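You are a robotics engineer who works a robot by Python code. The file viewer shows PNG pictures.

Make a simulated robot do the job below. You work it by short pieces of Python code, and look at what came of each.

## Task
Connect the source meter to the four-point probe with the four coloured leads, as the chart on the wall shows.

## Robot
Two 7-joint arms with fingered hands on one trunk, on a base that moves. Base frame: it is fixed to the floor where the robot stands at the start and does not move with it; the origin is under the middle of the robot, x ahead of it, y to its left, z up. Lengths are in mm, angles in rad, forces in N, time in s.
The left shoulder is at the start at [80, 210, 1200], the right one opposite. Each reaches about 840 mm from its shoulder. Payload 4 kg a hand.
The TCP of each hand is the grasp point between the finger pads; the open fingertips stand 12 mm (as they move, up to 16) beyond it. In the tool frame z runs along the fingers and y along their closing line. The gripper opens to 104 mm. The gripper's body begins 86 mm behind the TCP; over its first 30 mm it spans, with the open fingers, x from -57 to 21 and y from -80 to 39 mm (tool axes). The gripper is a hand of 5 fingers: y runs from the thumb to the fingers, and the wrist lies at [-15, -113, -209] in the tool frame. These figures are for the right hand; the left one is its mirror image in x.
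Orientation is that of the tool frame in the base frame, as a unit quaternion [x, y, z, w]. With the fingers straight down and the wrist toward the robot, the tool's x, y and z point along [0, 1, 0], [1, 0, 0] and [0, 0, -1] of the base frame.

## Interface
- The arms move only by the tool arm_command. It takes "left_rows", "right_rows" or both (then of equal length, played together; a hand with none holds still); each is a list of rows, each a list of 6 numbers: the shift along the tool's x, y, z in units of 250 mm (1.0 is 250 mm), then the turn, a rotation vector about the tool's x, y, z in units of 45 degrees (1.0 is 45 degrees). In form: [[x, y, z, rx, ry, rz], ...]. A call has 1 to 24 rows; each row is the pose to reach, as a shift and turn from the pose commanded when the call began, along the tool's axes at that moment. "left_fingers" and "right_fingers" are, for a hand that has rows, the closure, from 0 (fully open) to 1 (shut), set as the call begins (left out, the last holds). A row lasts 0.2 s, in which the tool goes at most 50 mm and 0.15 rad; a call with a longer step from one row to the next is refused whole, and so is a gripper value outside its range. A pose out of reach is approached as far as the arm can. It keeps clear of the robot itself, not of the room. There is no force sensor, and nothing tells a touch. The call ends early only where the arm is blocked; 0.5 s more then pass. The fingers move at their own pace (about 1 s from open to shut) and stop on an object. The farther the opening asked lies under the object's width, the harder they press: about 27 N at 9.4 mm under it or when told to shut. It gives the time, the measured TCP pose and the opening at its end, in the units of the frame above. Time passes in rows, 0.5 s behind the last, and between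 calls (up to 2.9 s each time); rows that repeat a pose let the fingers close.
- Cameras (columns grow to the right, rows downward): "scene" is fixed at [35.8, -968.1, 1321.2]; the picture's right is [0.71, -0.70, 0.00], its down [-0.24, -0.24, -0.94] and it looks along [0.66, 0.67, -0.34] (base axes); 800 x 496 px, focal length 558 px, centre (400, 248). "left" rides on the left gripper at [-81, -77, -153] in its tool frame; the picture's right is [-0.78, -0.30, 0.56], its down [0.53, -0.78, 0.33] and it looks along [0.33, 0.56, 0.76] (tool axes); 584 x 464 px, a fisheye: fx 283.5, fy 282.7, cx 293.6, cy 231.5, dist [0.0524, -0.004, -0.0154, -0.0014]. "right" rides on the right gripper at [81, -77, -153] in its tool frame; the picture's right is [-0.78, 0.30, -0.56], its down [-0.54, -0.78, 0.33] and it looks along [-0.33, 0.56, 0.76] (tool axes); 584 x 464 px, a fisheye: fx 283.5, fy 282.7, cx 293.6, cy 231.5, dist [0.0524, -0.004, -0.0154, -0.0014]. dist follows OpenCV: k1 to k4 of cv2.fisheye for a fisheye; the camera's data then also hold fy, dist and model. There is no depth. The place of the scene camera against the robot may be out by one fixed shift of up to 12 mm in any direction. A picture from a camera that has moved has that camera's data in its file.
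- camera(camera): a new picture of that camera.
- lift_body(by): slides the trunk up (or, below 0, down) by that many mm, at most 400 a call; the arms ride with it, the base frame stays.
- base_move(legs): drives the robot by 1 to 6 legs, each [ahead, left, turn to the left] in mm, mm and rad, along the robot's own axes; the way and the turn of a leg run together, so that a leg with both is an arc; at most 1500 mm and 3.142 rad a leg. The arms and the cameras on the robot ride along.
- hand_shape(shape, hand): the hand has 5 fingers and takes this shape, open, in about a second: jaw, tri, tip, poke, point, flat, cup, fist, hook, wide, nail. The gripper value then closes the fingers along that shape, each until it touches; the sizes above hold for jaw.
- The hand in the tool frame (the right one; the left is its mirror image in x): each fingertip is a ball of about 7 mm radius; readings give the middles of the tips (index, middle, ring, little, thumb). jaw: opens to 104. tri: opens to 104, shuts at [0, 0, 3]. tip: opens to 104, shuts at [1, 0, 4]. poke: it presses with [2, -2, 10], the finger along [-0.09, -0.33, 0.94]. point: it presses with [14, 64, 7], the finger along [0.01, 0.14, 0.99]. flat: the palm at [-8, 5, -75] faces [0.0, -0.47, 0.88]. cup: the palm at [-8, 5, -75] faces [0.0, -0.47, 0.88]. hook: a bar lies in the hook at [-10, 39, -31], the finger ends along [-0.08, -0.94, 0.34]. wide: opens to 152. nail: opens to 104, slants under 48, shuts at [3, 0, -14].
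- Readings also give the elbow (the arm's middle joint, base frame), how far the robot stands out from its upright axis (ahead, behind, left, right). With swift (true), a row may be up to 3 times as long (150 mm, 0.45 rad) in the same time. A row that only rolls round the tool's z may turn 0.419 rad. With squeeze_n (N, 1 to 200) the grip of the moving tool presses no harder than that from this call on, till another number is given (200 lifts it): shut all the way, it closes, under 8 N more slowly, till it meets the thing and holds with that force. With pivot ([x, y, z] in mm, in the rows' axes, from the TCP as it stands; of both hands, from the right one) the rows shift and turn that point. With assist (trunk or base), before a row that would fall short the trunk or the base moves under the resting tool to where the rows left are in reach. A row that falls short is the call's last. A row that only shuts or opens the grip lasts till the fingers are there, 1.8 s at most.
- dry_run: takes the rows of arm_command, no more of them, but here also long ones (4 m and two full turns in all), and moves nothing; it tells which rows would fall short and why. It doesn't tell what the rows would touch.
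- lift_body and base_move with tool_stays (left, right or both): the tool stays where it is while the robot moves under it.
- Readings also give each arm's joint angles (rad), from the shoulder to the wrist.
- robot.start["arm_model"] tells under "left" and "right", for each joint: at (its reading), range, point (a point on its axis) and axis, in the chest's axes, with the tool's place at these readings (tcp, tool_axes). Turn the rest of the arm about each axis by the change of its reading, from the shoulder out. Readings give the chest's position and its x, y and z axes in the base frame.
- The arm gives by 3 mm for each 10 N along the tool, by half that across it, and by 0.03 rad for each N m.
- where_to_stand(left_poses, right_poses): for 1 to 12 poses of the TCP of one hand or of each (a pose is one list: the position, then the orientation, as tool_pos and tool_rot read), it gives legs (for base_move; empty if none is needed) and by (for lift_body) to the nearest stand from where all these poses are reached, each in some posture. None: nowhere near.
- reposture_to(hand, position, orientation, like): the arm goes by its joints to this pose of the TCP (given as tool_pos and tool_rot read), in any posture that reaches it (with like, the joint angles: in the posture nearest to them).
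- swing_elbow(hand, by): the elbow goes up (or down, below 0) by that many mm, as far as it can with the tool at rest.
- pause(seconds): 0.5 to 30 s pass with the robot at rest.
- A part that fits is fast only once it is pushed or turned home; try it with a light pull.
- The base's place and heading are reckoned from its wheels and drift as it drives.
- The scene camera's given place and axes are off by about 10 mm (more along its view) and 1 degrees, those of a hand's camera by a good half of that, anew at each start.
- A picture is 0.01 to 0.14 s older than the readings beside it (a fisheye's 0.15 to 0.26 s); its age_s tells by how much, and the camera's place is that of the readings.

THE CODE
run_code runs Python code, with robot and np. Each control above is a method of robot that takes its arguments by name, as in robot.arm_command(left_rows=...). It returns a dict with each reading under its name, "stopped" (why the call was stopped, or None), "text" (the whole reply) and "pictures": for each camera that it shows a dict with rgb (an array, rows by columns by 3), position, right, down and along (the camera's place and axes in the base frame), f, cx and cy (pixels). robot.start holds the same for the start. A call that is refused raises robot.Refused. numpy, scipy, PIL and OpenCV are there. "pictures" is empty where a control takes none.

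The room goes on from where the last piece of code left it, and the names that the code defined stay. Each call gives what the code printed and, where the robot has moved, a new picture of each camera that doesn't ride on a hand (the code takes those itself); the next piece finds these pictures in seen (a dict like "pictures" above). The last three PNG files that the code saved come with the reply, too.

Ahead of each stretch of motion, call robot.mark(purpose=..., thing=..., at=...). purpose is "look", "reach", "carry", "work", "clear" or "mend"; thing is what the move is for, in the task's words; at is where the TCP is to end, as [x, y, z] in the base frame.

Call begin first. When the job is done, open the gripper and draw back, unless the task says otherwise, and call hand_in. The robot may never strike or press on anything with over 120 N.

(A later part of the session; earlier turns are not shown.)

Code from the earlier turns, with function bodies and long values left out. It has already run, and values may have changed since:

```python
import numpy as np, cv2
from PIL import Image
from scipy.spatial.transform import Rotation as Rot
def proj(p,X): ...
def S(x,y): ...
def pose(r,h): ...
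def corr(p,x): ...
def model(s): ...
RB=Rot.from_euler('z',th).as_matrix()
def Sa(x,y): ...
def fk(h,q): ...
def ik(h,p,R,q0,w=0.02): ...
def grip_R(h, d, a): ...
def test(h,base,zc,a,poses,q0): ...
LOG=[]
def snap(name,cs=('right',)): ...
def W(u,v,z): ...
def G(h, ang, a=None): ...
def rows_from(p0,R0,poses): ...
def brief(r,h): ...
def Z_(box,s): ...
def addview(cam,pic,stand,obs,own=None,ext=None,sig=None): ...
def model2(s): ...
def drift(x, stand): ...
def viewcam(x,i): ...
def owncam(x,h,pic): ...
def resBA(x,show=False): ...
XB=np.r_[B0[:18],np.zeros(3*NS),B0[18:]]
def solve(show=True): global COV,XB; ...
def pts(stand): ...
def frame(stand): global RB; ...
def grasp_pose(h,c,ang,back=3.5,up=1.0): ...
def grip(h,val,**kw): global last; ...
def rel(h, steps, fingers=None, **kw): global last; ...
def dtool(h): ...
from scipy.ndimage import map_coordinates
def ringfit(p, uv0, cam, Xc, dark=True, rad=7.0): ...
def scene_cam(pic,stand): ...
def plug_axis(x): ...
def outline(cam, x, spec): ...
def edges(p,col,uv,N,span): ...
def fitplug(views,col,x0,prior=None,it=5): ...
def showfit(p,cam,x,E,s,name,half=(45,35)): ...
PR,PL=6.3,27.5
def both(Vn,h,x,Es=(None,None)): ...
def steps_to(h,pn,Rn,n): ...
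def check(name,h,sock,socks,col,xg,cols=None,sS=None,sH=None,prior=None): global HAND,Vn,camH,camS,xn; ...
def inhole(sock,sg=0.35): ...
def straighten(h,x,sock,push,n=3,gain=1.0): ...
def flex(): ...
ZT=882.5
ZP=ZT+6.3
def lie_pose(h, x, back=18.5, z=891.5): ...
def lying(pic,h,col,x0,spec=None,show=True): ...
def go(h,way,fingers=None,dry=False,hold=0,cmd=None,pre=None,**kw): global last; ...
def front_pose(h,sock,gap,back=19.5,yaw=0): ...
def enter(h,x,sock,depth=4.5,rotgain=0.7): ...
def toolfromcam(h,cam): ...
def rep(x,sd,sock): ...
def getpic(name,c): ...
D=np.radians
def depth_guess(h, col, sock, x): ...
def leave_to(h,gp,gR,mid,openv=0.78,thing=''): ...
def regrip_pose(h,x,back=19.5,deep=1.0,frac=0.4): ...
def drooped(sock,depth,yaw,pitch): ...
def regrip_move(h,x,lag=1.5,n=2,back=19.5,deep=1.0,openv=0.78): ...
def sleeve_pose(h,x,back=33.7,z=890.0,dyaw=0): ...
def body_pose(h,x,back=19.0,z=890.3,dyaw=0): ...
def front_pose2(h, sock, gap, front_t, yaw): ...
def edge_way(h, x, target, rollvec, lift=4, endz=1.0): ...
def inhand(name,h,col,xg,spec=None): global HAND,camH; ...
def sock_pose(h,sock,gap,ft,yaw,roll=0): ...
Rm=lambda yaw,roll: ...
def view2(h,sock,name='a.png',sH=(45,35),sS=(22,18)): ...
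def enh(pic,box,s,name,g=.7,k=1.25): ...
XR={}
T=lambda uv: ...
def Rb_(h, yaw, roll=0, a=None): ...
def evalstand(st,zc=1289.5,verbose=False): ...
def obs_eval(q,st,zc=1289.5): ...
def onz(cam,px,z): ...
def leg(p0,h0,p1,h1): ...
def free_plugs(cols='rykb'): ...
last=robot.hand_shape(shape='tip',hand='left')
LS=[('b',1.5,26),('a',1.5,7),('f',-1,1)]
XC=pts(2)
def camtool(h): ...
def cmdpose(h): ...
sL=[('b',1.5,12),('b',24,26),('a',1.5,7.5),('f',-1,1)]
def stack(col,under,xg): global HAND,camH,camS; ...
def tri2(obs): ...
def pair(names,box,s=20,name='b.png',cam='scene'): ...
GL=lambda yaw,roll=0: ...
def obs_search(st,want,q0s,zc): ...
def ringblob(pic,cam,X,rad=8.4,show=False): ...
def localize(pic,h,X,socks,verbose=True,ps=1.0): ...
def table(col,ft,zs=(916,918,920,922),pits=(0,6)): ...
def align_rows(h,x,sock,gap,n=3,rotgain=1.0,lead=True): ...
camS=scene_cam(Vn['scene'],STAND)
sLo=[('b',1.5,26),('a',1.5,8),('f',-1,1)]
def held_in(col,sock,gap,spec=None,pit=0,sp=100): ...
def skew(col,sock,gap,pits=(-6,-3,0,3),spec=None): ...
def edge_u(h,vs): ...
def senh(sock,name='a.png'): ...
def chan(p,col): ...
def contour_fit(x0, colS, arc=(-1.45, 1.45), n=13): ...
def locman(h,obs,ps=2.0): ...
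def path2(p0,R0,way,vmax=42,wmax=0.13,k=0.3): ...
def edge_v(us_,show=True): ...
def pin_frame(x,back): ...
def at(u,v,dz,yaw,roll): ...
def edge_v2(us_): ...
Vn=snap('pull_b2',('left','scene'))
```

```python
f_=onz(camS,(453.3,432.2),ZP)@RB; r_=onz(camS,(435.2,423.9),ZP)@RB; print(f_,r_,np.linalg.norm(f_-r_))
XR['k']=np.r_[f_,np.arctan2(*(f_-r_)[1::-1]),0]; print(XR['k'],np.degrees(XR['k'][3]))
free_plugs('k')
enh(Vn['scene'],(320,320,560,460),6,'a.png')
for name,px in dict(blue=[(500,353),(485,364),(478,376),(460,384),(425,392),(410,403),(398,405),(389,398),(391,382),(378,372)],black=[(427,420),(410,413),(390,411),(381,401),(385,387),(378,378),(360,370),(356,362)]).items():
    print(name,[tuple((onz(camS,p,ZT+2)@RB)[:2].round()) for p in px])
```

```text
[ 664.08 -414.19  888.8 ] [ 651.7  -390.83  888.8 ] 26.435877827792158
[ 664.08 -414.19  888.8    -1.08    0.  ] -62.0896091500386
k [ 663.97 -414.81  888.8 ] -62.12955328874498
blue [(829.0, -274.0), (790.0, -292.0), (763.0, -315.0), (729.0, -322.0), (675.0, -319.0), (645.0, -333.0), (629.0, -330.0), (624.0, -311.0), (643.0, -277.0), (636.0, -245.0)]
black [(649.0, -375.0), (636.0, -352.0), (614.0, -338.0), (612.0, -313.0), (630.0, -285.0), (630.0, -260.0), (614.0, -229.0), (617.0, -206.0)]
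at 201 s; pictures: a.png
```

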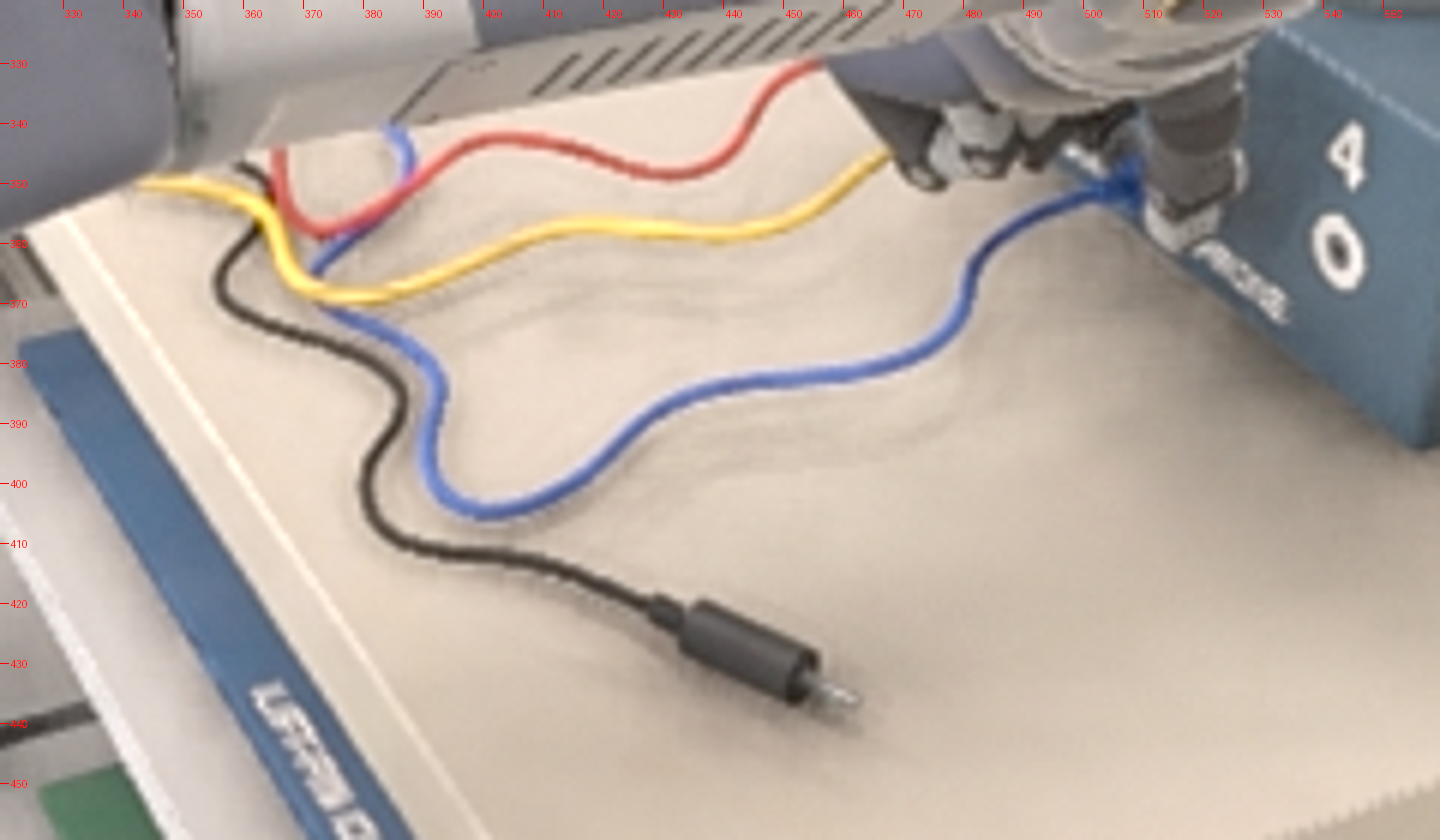

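```python
pc=[l for l in LOG if l[0]=='ctx0' and l[1]=='left'][-1][2]
p0,R0=toolfromcam('left',corr(pc,XB[0:6])); print(p0@RB)
p0=p0+RB@[1,-.1,-.3]
xk=XR['k'].copy()
pg,Rg=body_pose('left',xk,back=21,z=890.5); print(pg@RB)
way=[(p0+RB@[-10,0,30],R0),(0.5*(p0+pg)+[0,0,50],Rot.from_rotvec(Rot.from_matrix(Rg@R0.T).as_rotvec()*.55).as_matrix()@R0),(pg+[0,0,24],Rg)]
go('left',way,cmd=(p0,R0),pre=[(p0,R0)]*2,dry=True)
# the front edge pose
Re=GL(-90,17); print(robot.where_to_stand(left_poses=[list(W(591,-420,888))+list(Rot.from_matrix(Re).as_quat())])['text'])
```

```text
[ 804.54 -320.41  921.9 ]
[ 653.35 -394.09  890.5 ]
16 every row is in reach
left fingertips at the last pose, as now bent (base frame): [[492.0, -592.0, 908.0], [475.0, -556.0, 959.0], [471.0, -539.0, 957.0], [467.0, -527.0, 956.0], [470.0, -592.0, 909.0]]
legs: []
by: 0.0
at 201 s; pictures: scene
```

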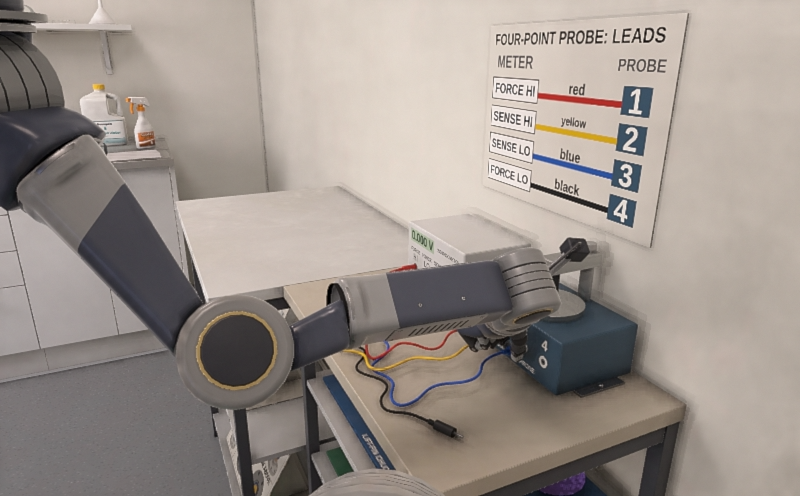

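```python
robot.mark(purpose='reach',thing='free plug of the black lead',at=list(map(float,pg+[0,0,24])))
go('left',way,cmd=(p0,R0),pre=[(p0,R0)]*2,fingers=0.77); flex()
Vn=snap('hov_k2',('left','scene'))
print(camtool('left')[0]@RB)
xk=lying(Vn['left'],'left','k',XR['k'],spec=LS)
enh(Vn['scene'],(460,300,560,385),14,'b.png')
Image.fromarray(Vn['left']['rgb']).resize((1168,928),Image.LANCZOS).save('c.png')
```

```text
t 205.6 stopped None | tcp(bench) [ 652.48 -394.18  912.7 ] open 26.0 q [-0.744, -0.007, 0.885, 1.845, -0.014, -1.049, 0.759] elbow [ 215.79 -315.88  990.1 ] chest z 1289.8
  tips [-0.6, 18.8, 4.3] [0.1, -19.5, 1.8]
  rows 16 err [-0.87 -0.09 -1.8 ] [-0.19 -0.13 -0.32]
  chest [-67.0, -512.7, 1289.8] [   1.3   -1.1 1000. ]
[ 653.96 -393.76  914.13]
lying [ 662.93 -413.62  888.8 ] -62.80296257673588 rms 0.10723826562166351
at 206 s; pictures: scene, a.png, b.png, c.png
```

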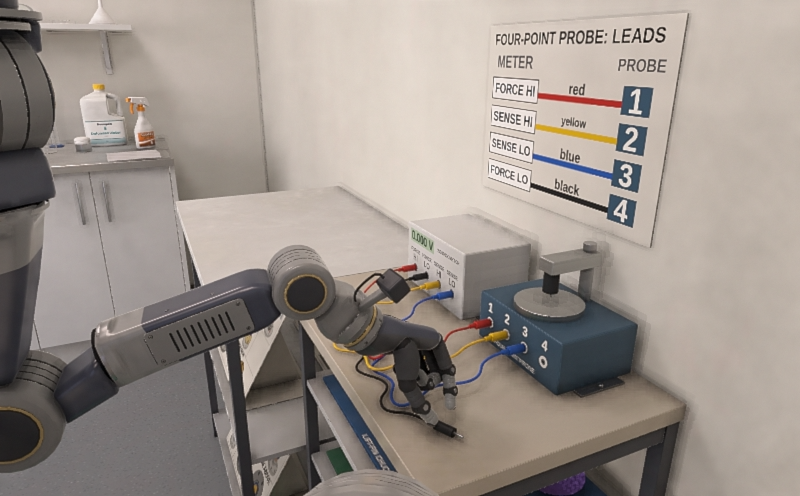

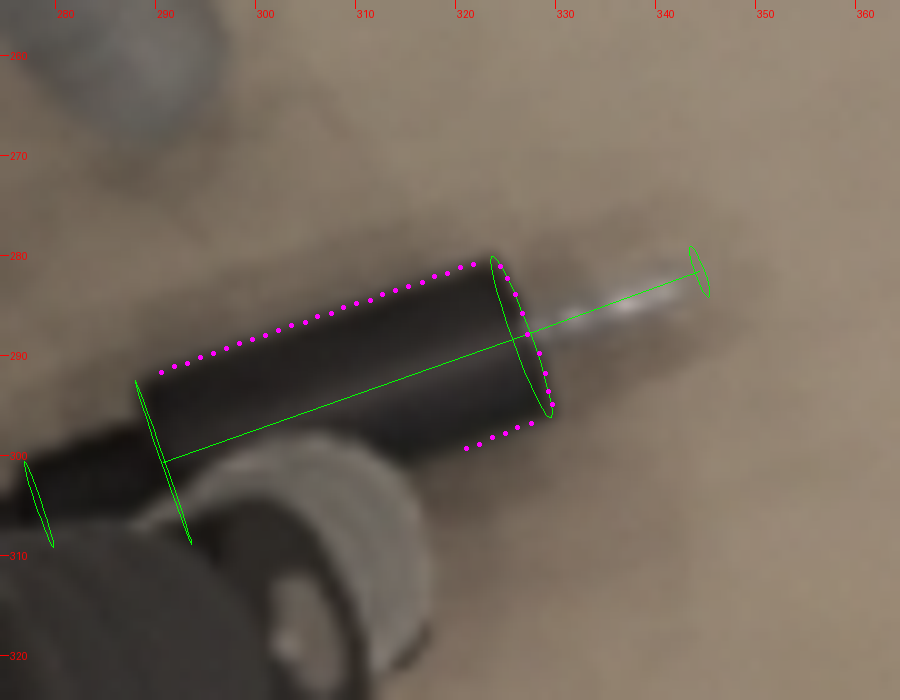

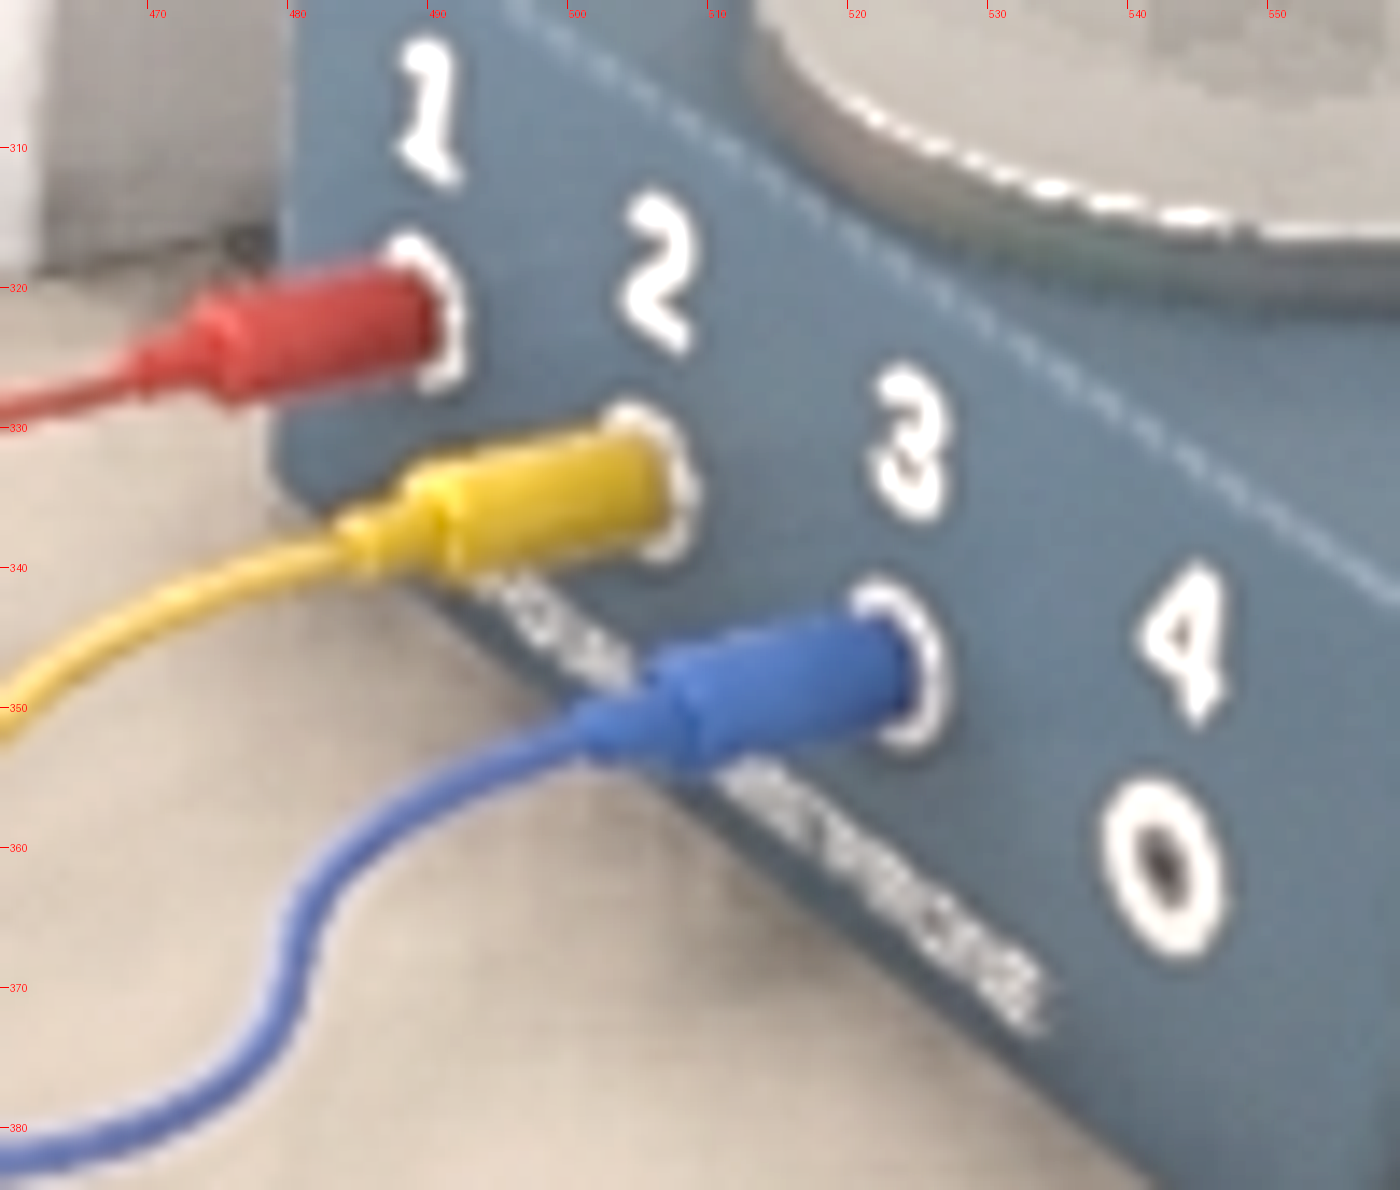

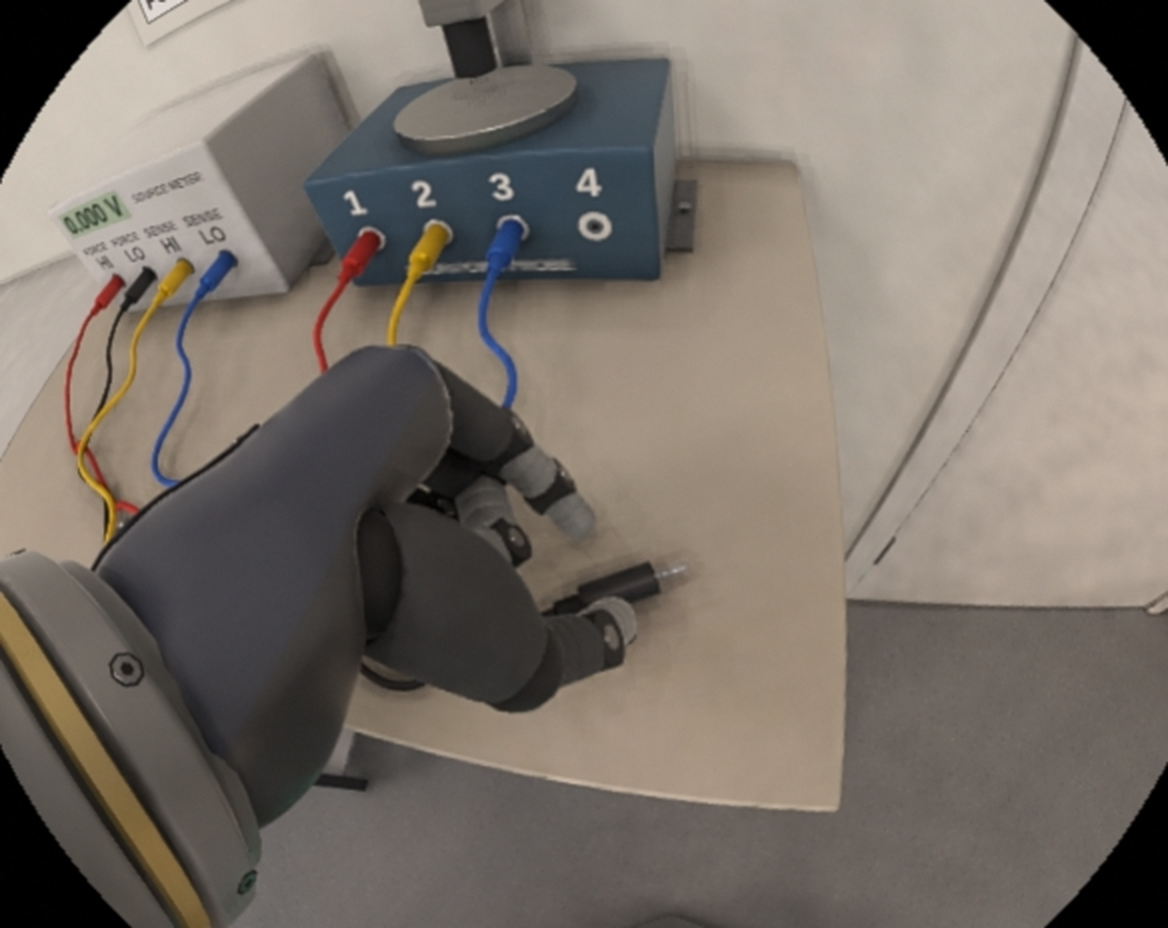

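```python
edge_u('left',[-390,-410,-430,-450])
pg,Rg=body_pose('left',xk,back=21,z=890.5); print(pg@RB)
robot.mark(purpose='reach',thing='free plug of the black lead',at=list(map(float,pg)))
go('left',[(pg+[0,0,8],Rg),(pg,Rg)],cmd=camtool('left'),fingers=0.80,vmax=10); flex()
grip('left',1.0,squeeze_n=4); flex()
Vn=snap('pin_k2',('left','scene'))
camH=corr(Vn['left'],XB[0:6]); HAND='left'
x,sd,Es,f=fitplug([(Vn['left'],camH,sL,0.3,2.5)],'k',xk,prior=lambda y:[(y[2]-ZP)*20,y[4]*500]); rep(x,sd,XC['P4']); showfit(Vn['left'],camH,x,Es[0],10,'a.png')
enh(Vn['scene'],(410,395,475,448),20,'b.png')
```

```text
edge highlight [588.0, 587.75, 587.75, 587.5]
[ 652.55 -392.78  890.5 ]
t 206.7 stopped None | tcp(bench) [ 651.1  -392.12  892.6 ] open 18.5 q [-0.744, -0.038, 0.873, 1.794, -0.002, -0.984, 0.771] elbow [ 211.5  -309.23  988.4 ] chest z 1290.6
  tips [0.1, 17.5, 3.3] [-0.5, -18.4, 2.9]
  rows 3 err [-1.45  0.66  2.1 ] [-0.17  0.07  0.06]
  chest [-67.0, -513.4, 1290.6] [  -0.1   -0.5 1000. ]
t 207.4 stopped None | tcp(bench) [ 650.73 -392.57  892.5 ] open 2.1 q [-0.742, -0.035, 0.873, 1.794, 0.002, -0.99, 0.768] elbow [ 212.62 -309.68  988.9 ] chest z 1290.5
  tips [-0.9, 9.5, 4.9] [-1.8, -14.3, 3.6]
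  chest [-67.1, -513.7, 1290.5] [  -0.1   -0.8 1000. ]
front [ 661.23 -415.57  888.8 ] yaw/pitch deg [-63.73   0.  ] sd [0.08 0.08 0.05] [0.39 0.11]
  socket-tip [166.1   60.75  30.83]
  in hand: pinch 21.7 behind front, plug -4.0 deep, 0.1 to finger side; dir [-0.88 -0.02  0.47] | tool by camera - reading [ 0.86 -1.61  1.9 ]
at 207 s; pictures: scene, a.png, b.png
```

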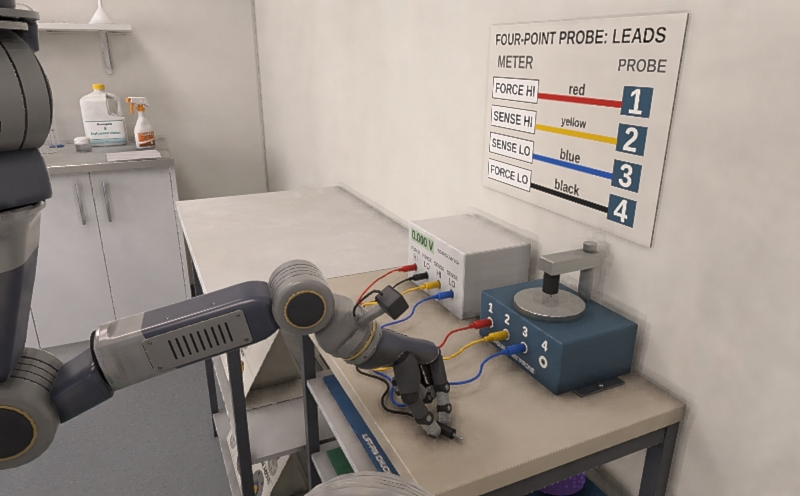

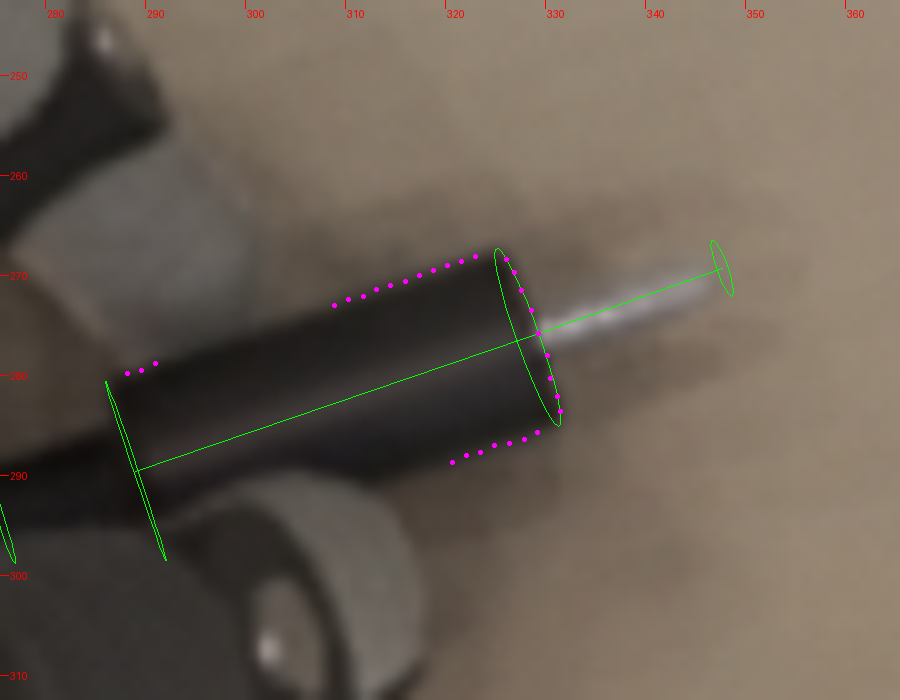

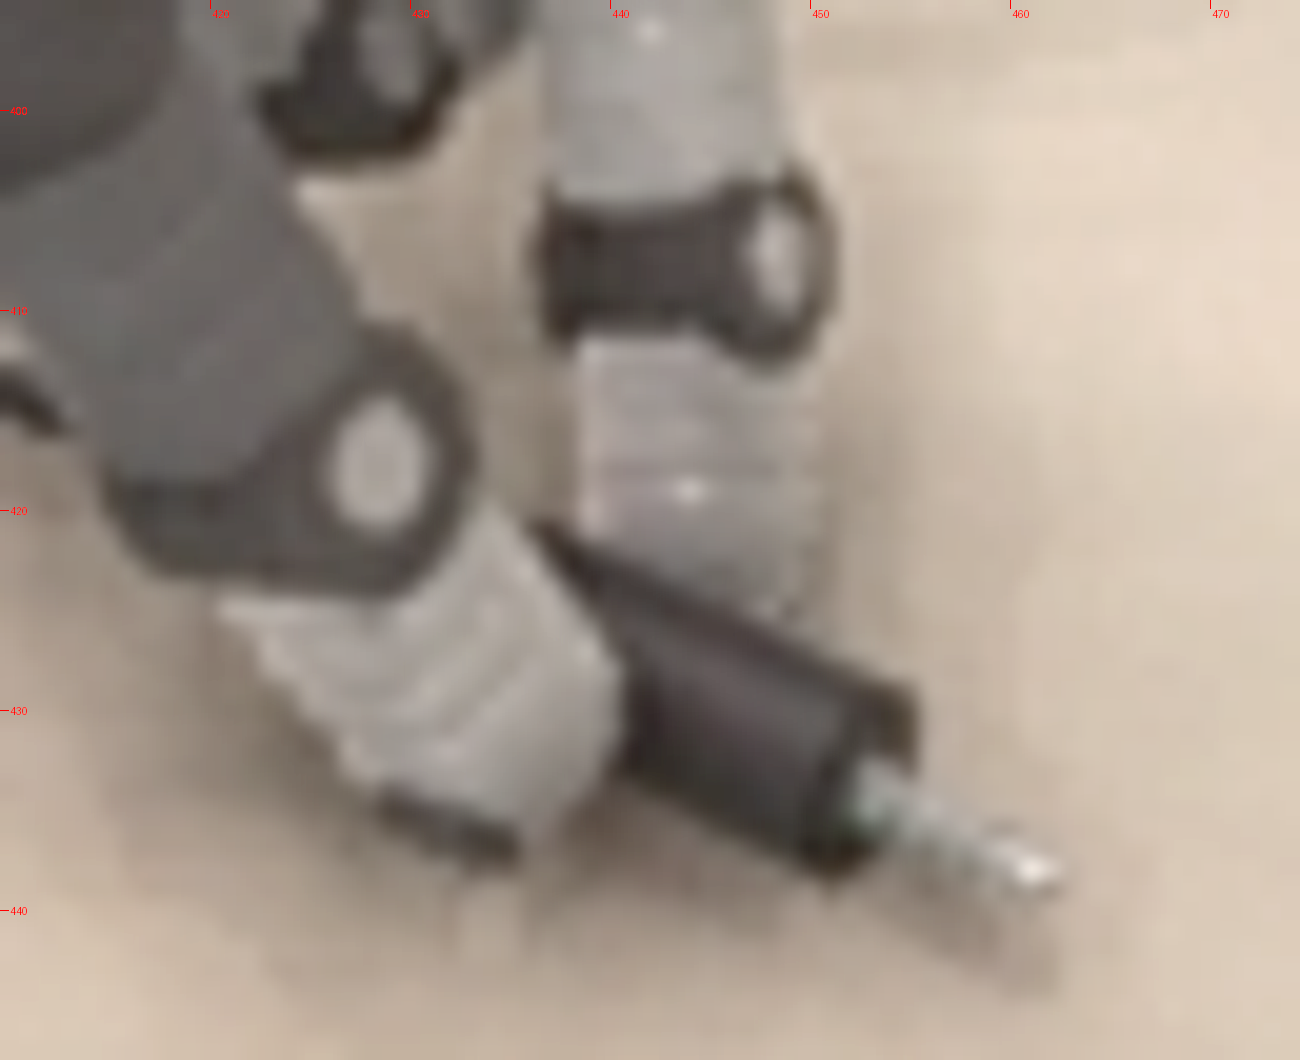

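```python
p_,R_,q_,qt=pin_frame(x,21); print(q_@RB,qt)
qb=q_@RB; y0=np.degrees(x[3]); tu,tv=590.7,-418
print(np.degrees(Rot.from_matrix(GL(y0,0)@R_.T).as_rotvec()@RB))
way=[at(qb[0]+(tu-qb[0])*t,qb[1]+(tv-qb[1])*t,dz,y0+(-90-y0)*t,17*t) for t,dz in ((0.08,3.5),(0.6,6),(1,0.3))]
robot.mark(purpose='carry',thing='black plug to the bench edge for a deeper pinch',at=list(map(float,way[-1][0])))
go('left',way,cmd=(pg,Rg),squeeze_n=5,vmax=18,wmax=0.11); flex(); cmdE=way[-1]
Vn=snap('edge_k',('left','scene'))
camH=corr(Vn['left'],XB[0:6]); pt,Rt=camtool('left'); print(pt@RB, cmdE[0]@RB)
c0,d0=plug_axis(x); xg=np.r_[(pt+Rt@(R_.T@(c0-p_)))@RB,D(-90),0]; print(xg)
xe,sd,Es,f=fitplug([(Vn['left'],camH,sL,0.3,2.5)],'k',xg,prior=lambda y:[(y[2]-ZP)*20,y[4]*500]); rep(xe,sd,XC['P4']); showfit(Vn['left'],camH,xe,Es[0],10,'a.png')
edge_u('left',[-462,-470])
u=proj(camS,W(tu,tv,ZP)).astype(int); enh(Vn['scene'],(u[0]-30,u[1]-30,u[0]+35,u[1]+25),20,'b.png')
```

```text
[ 651.94 -396.74  888.8 ] [ 0.5  -0.86  6.09]
[ 0.19 -0.14 -1.11]
t 209.1 stopped None | tcp(bench) [ 589.22 -417.76  894.8 ] open 5.1 q [-0.92, -0.541, 0.775, 1.88, 0.414, -0.435, 0.497] elbow [ 156.64 -174.54 1038.3 ] chest z 1290.7
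  tips [-0.9, 9.5, 4.9] [-0.9, -12.6, 3.2]
  rows 6 err [-0.65 -2.18  0.08] [ 0.08  0.23 -0.14]
  chest [-65.8, -513.1, 1290.7] [   1.1   -0.8 1000. ]
[ 590.26 -416.7   895.48] [ 589.88 -415.58  894.72]
[ 590.64 -440.13  889.73   -1.57    0.  ]
front [ 589.52 -439.91  888.8 ] yaw/pitch deg [-97.59  -0.01] sd [0.1  0.08 0.05] [0.47 0.11]
  socket-tip [245.86  86.41  30.83]
  in hand: pinch 21.3 behind front, plug -5.4 deep, 1.0 to finger side; dir [-0.89 -0.13  0.43] | tool by camera - reading [1.03 1.05 0.68]
edge highlight [587.5, 587.25]
at 209 s; pictures: scene, a.png, b.png
```

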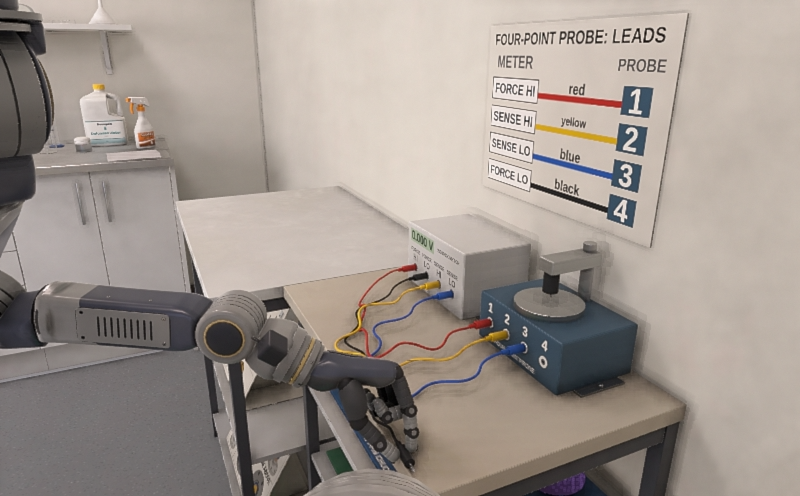

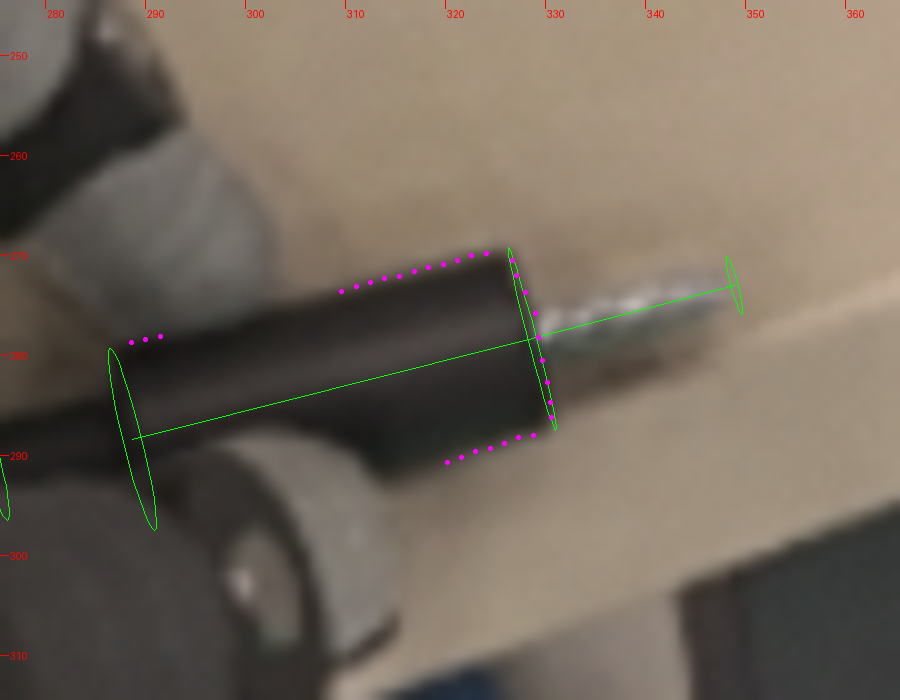

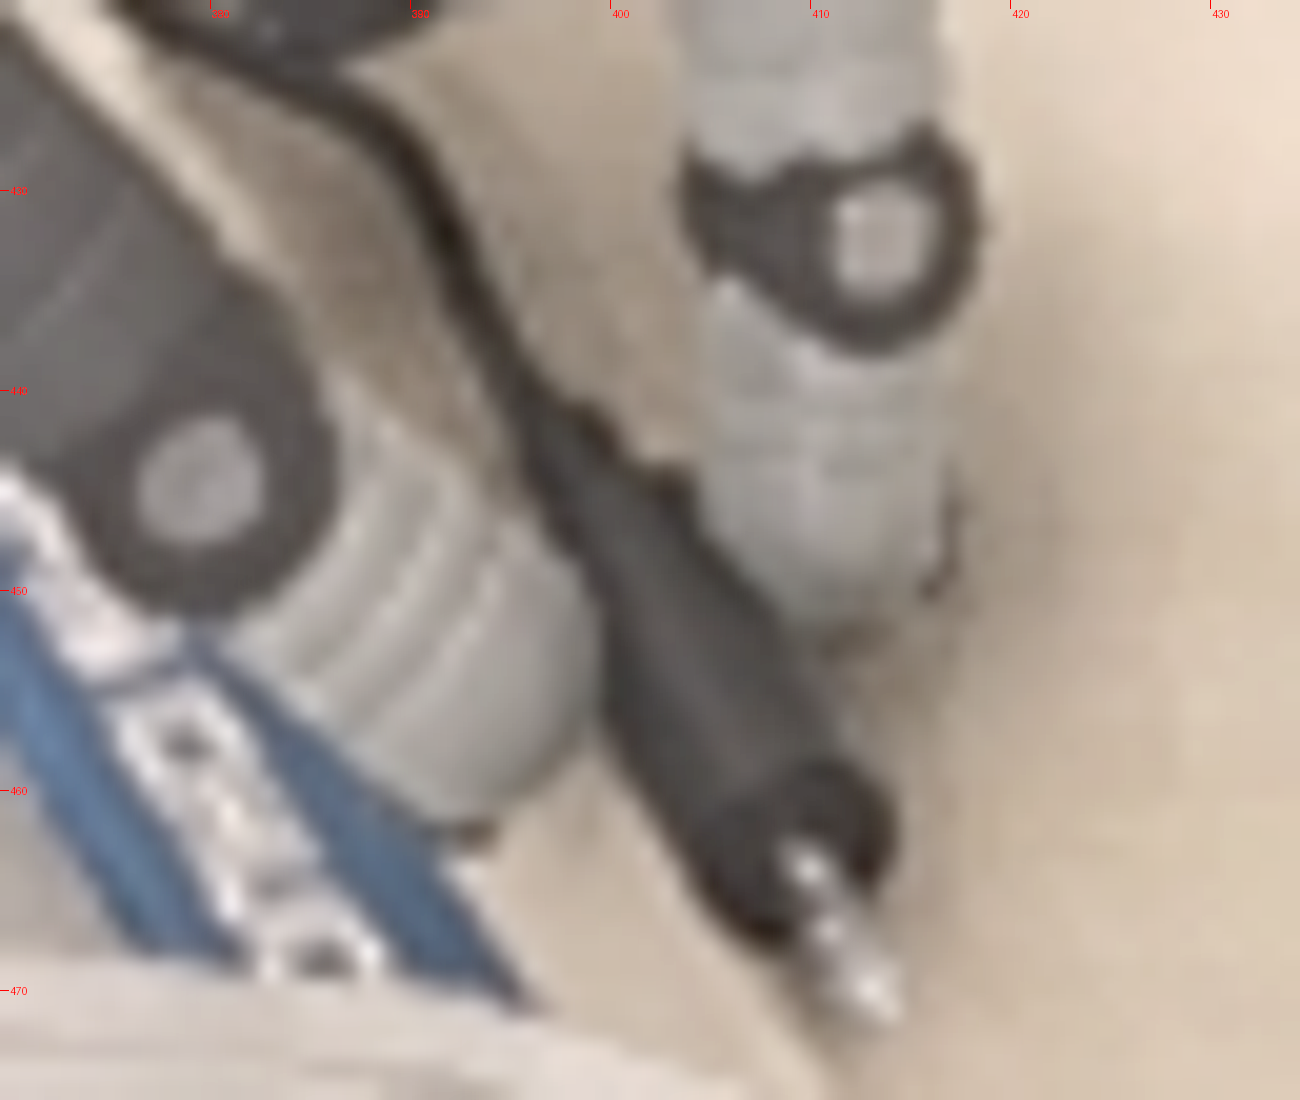

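```python
for z in (888.8,890,891.5):
  for pit in (-8,-4,0):
    y,sd,Es,f=fitplug([(Vn['left'],camH,sL,0.3,2.5)],'k',xe,prior=lambda y:[(y[2]-z)*20,(y[4]-D(pit))*500]); c,d=plug_axis(y)
    print(z,pit,y[:3].round(1),'yaw %.1f cost %.1f'%(np.degrees(y[3]),f.cost),'tip',proj(camS,c+14*d).round(1),'front',proj(camS,c).round(1),'rear',proj(camS,c-PL*d).round(1),'sleeve',proj(camS,c-37*d).round(1),'pinch',((c-21*d)@RB).round(1))
I=Vn['scene']['rgb'].astype(float).mean(2); us=np.arange(582,596,.25)
for v in (-445,-452,-330):
    pr=map_coordinates(I,proj(camS,np.array([W(u,v,ZT) for u in us])).T[::-1],order=1); print(v,us[np.argmax(pr)])
# the same views at the earlier, successful deepening of the yellow plug
pair(['edge_y3','edge_y4','edge_y5'],(265,245,360,320),5,'a.png','left')
```

```text
888.8 -8 [ 589.6 -439.   888.8] yaw -90.5 cost 4.0 tip [412.4 472.3] front [407.1 462.9] rear [397.1 445.4] sleeve [393.9 439.6] pinch [ 589.8 -418.2  891.7]
888.8 -4 [ 589.6 -439.4  888.8] yaw -94.0 cost 3.4 tip [411.9 472.1] front [407.2 463.2] rear [398.5 446.5] sleeve [395.7 441. ] pinch [ 591.1 -418.5  890.3]
888.8 0 [ 589.5 -439.9  888.8] yaw -97.6 cost 4.3 tip [411.3 471.9] front [407.3 463.4] rear [400.  447.8] sleeve [397.6 442.6] pinch [ 592.3 -419.1  888.8]
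890 -8 [ 588.7 -438.8  890. ] yaw -90.3 cost 3.7 tip [411.6 471.5] front [406.2 462.2] rear [396.2 444.7] sleeve [392.9 438.9] pinch [ 588.8 -418.   892.9]
890 -4 [ 588.6 -439.2  890. ] yaw -93.9 cost 3.3 tip [411.  471.4] front [406.3 462.4] rear [397.6 445.8] sleeve [394.8 440.3] pinch [ 590.  -418.3  891.5]
890 0 [ 588.5 -439.7  890. ] yaw -97.4 cost 4.3 tip [410.4 471.2] front [406.5 462.7] rear [399.1 447.1] sleeve [396.7 441.9] pinch [ 591.2 -418.9  890. ]
891.5 -8 [ 587.5 -438.5  891.5] yaw -89.9 cost 4.7 tip [410.6 470.6] front [405.1 461.2] rear [395.  443.8] sleeve [391.7 438.1] pinch [ 587.4 -417.7  894.4]
891.5 -4 [ 587.4 -439.   891.5] yaw -93.7 cost 4.2 tip [409.9 470.4] front [405.2 461.5] rear [396.5 444.9] sleeve [393.6 439.5] pinch [ 588.7 -418.1  893. ]
891.5 0 [ 587.3 -439.4  891.5] yaw -97.2 cost 5.3 tip [409.4 470.2] front [405.4 461.8] rear [398.  446.2] sleeve [395.5 441.1] pinch [ 589.9 -418.6  891.5]
-445 594.25
-452 583.75
-330 586.0
at 209 s; pictures: a.png
```

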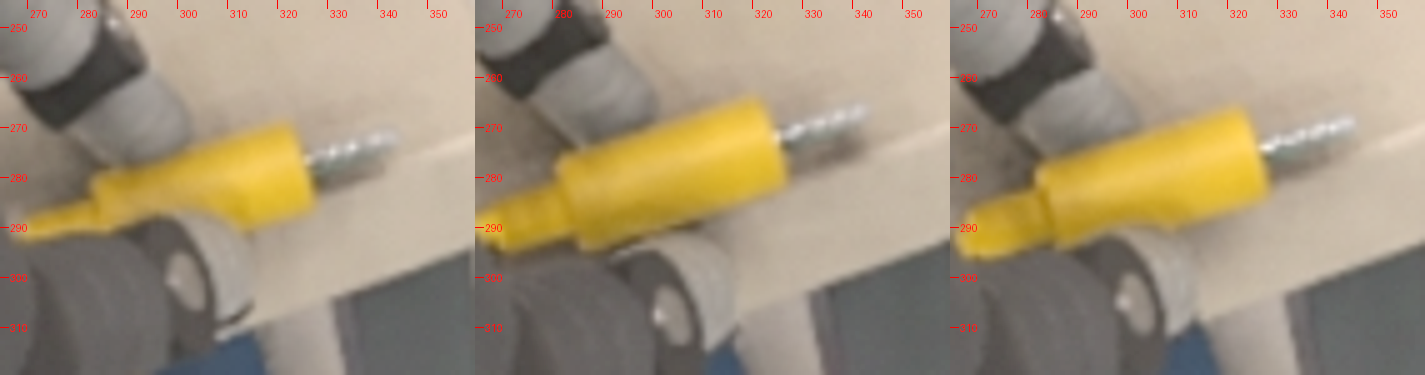

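```python
robot.mark(purpose='reach',thing='deeper pinch on the black plug',at=list(map(float,cmdE[0]+RB@[2,0,-4.8])))
rel('left',[(1,0,-2.4),(2,0,-4.8)],fingers=0.88); flex()
cmdE=(cmdE[0]+RB@[2,0,-4.8],cmdE[1])
Vn=snap('edge_k2',('left','scene'))
camH=corr(Vn['left'],XB[0:6]); pt,Rt=camtool('left'); print(pt@RB, cmdE[0]@RB)
xe2,sd,Es,f=fitplug([(Vn['left'],camH,sLo,0.3,2.5)],'k',xe,prior=lambda y:[(y[2]-ZP)*20,y[4]*500]); rep(xe2,sd,XC['P4']); showfit(Vn['left'],camH,xe2,Es[0],10,'a.png')
edge_u('left',[-462,-470])
u=proj(camS,W(tu,tv,ZP)).astype(int); enh(Vn['scene'],(u[0]-30,u[1]-30,u[0]+35,u[1]+25),20,'b.png')
```

```text
t 210.1 stopped None | tcp(bench) [ 591.09 -417.62  888.6 ] open 10.8 q [-0.927, -0.539, 0.777, 1.861, 0.421, -0.421, 0.492] elbow [ 159.51 -175.75 1041.  ] chest z 1290.6
  tips [-1.0, 12.6, 4.9] [-1.0, -15.8, 3.4]
  moved [ 1.86  0.14 -6.2 ]
  chest [-65.5, -513.2, 1290.6] [   1.4   -0.8 1000. ]
[ 591.52 -415.42  890.41] [ 591.88 -415.58  889.92]
front [ 589.03 -440.98  888.8 ] yaw/pitch deg [-97.36   0.  ] sd [0.13 0.15 0.05] [0.49 0.11]
  socket-tip [246.29  87.49  30.83]
  in hand: pinch 23.9 behind front, plug -0.1 deep, 1.0 to finger side; dir [-0.89 -0.12  0.43] | tool by camera - reading [0.43 2.2  1.81]
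edge highlight [588.0, 588.0]
at 210 s; pictures: scene, a.png, b.png
```

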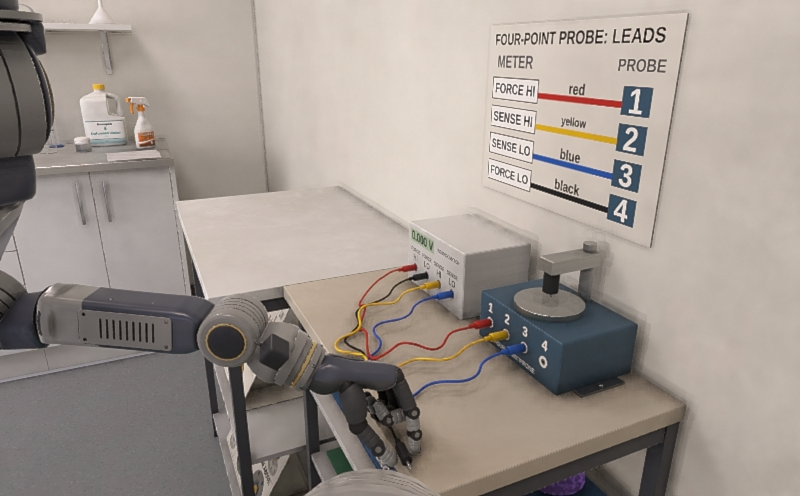

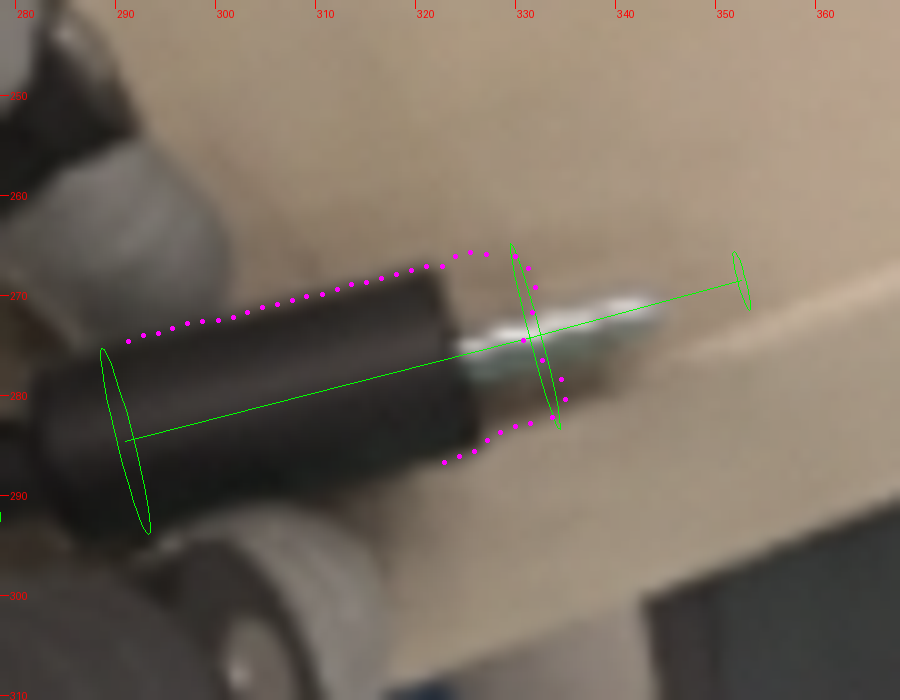

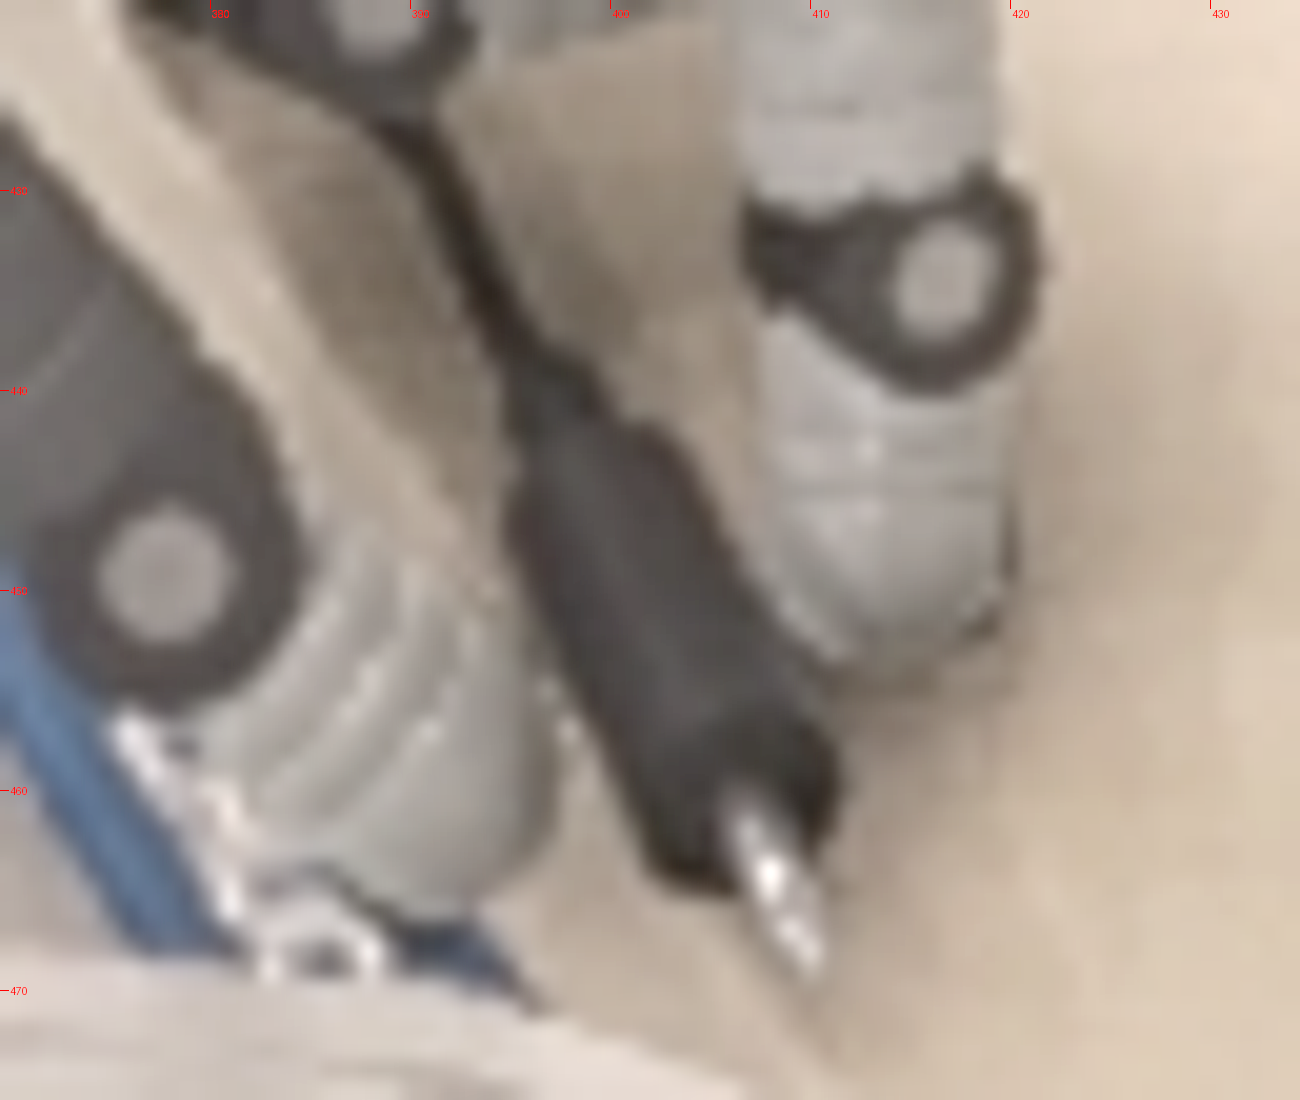

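```python
grip('left',1.0,squeeze_n=7); flex()
Vn=snap('edge_k3',('left','scene'))
camH=corr(Vn['left'],XB[0:6]); pt,Rt=camtool('left'); print(pt@RB, cmdE[0]@RB)
xg=xe2.copy(); xg[1]+=5; xg[0]+=1.5; xg[3]=D(-93)
xe3,sd,Es,f=fitplug([(Vn['left'],camH,sL,0.3,2.5)],'k',xg,prior=lambda y:[(y[2]-ZP)*20,y[4]*500]); rep(xe3,sd,XC['P4']); showfit(Vn['left'],camH,xe3,Es[0],10,'a.png')
u=proj(camS,W(tu,tv,ZP)).astype(int); enh(Vn['scene'],(u[0]-30,u[1]-30,u[0]+35,u[1]+25),20,'b.png')
```

```text
t 211.2 stopped None | tcp(bench) [ 590.86 -417.28  888.7 ] open 6.6 q [-0.925, -0.539, 0.777, 1.861, 0.421, -0.417, 0.492] elbow [ 156.96 -173.37 1042.5 ] chest z 1290.7
  tips [-1.2, 9.8, 3.8] [0.2, -12.3, 3.9]
  chest [-65.8, -513.1, 1290.7] [   1.1   -0.8 1000. ]
[ 591.35 -415.2   890.49] [ 591.88 -415.58  889.92]
front [ 589.96 -437.03  888.8 ] yaw/pitch deg [-97.69   0.01] sd [0.13 0.12 0.05] [0.52 0.11]
  socket-tip [245.44  83.54  30.83]
  in hand: pinch 20.0 behind front, plug -0.4 deep, 1.7 to finger side; dir [-0.89 -0.13  0.43] | tool by camera - reading [0.49 2.08 1.79]
at 211 s; pictures: scene, a.png, b.png
```

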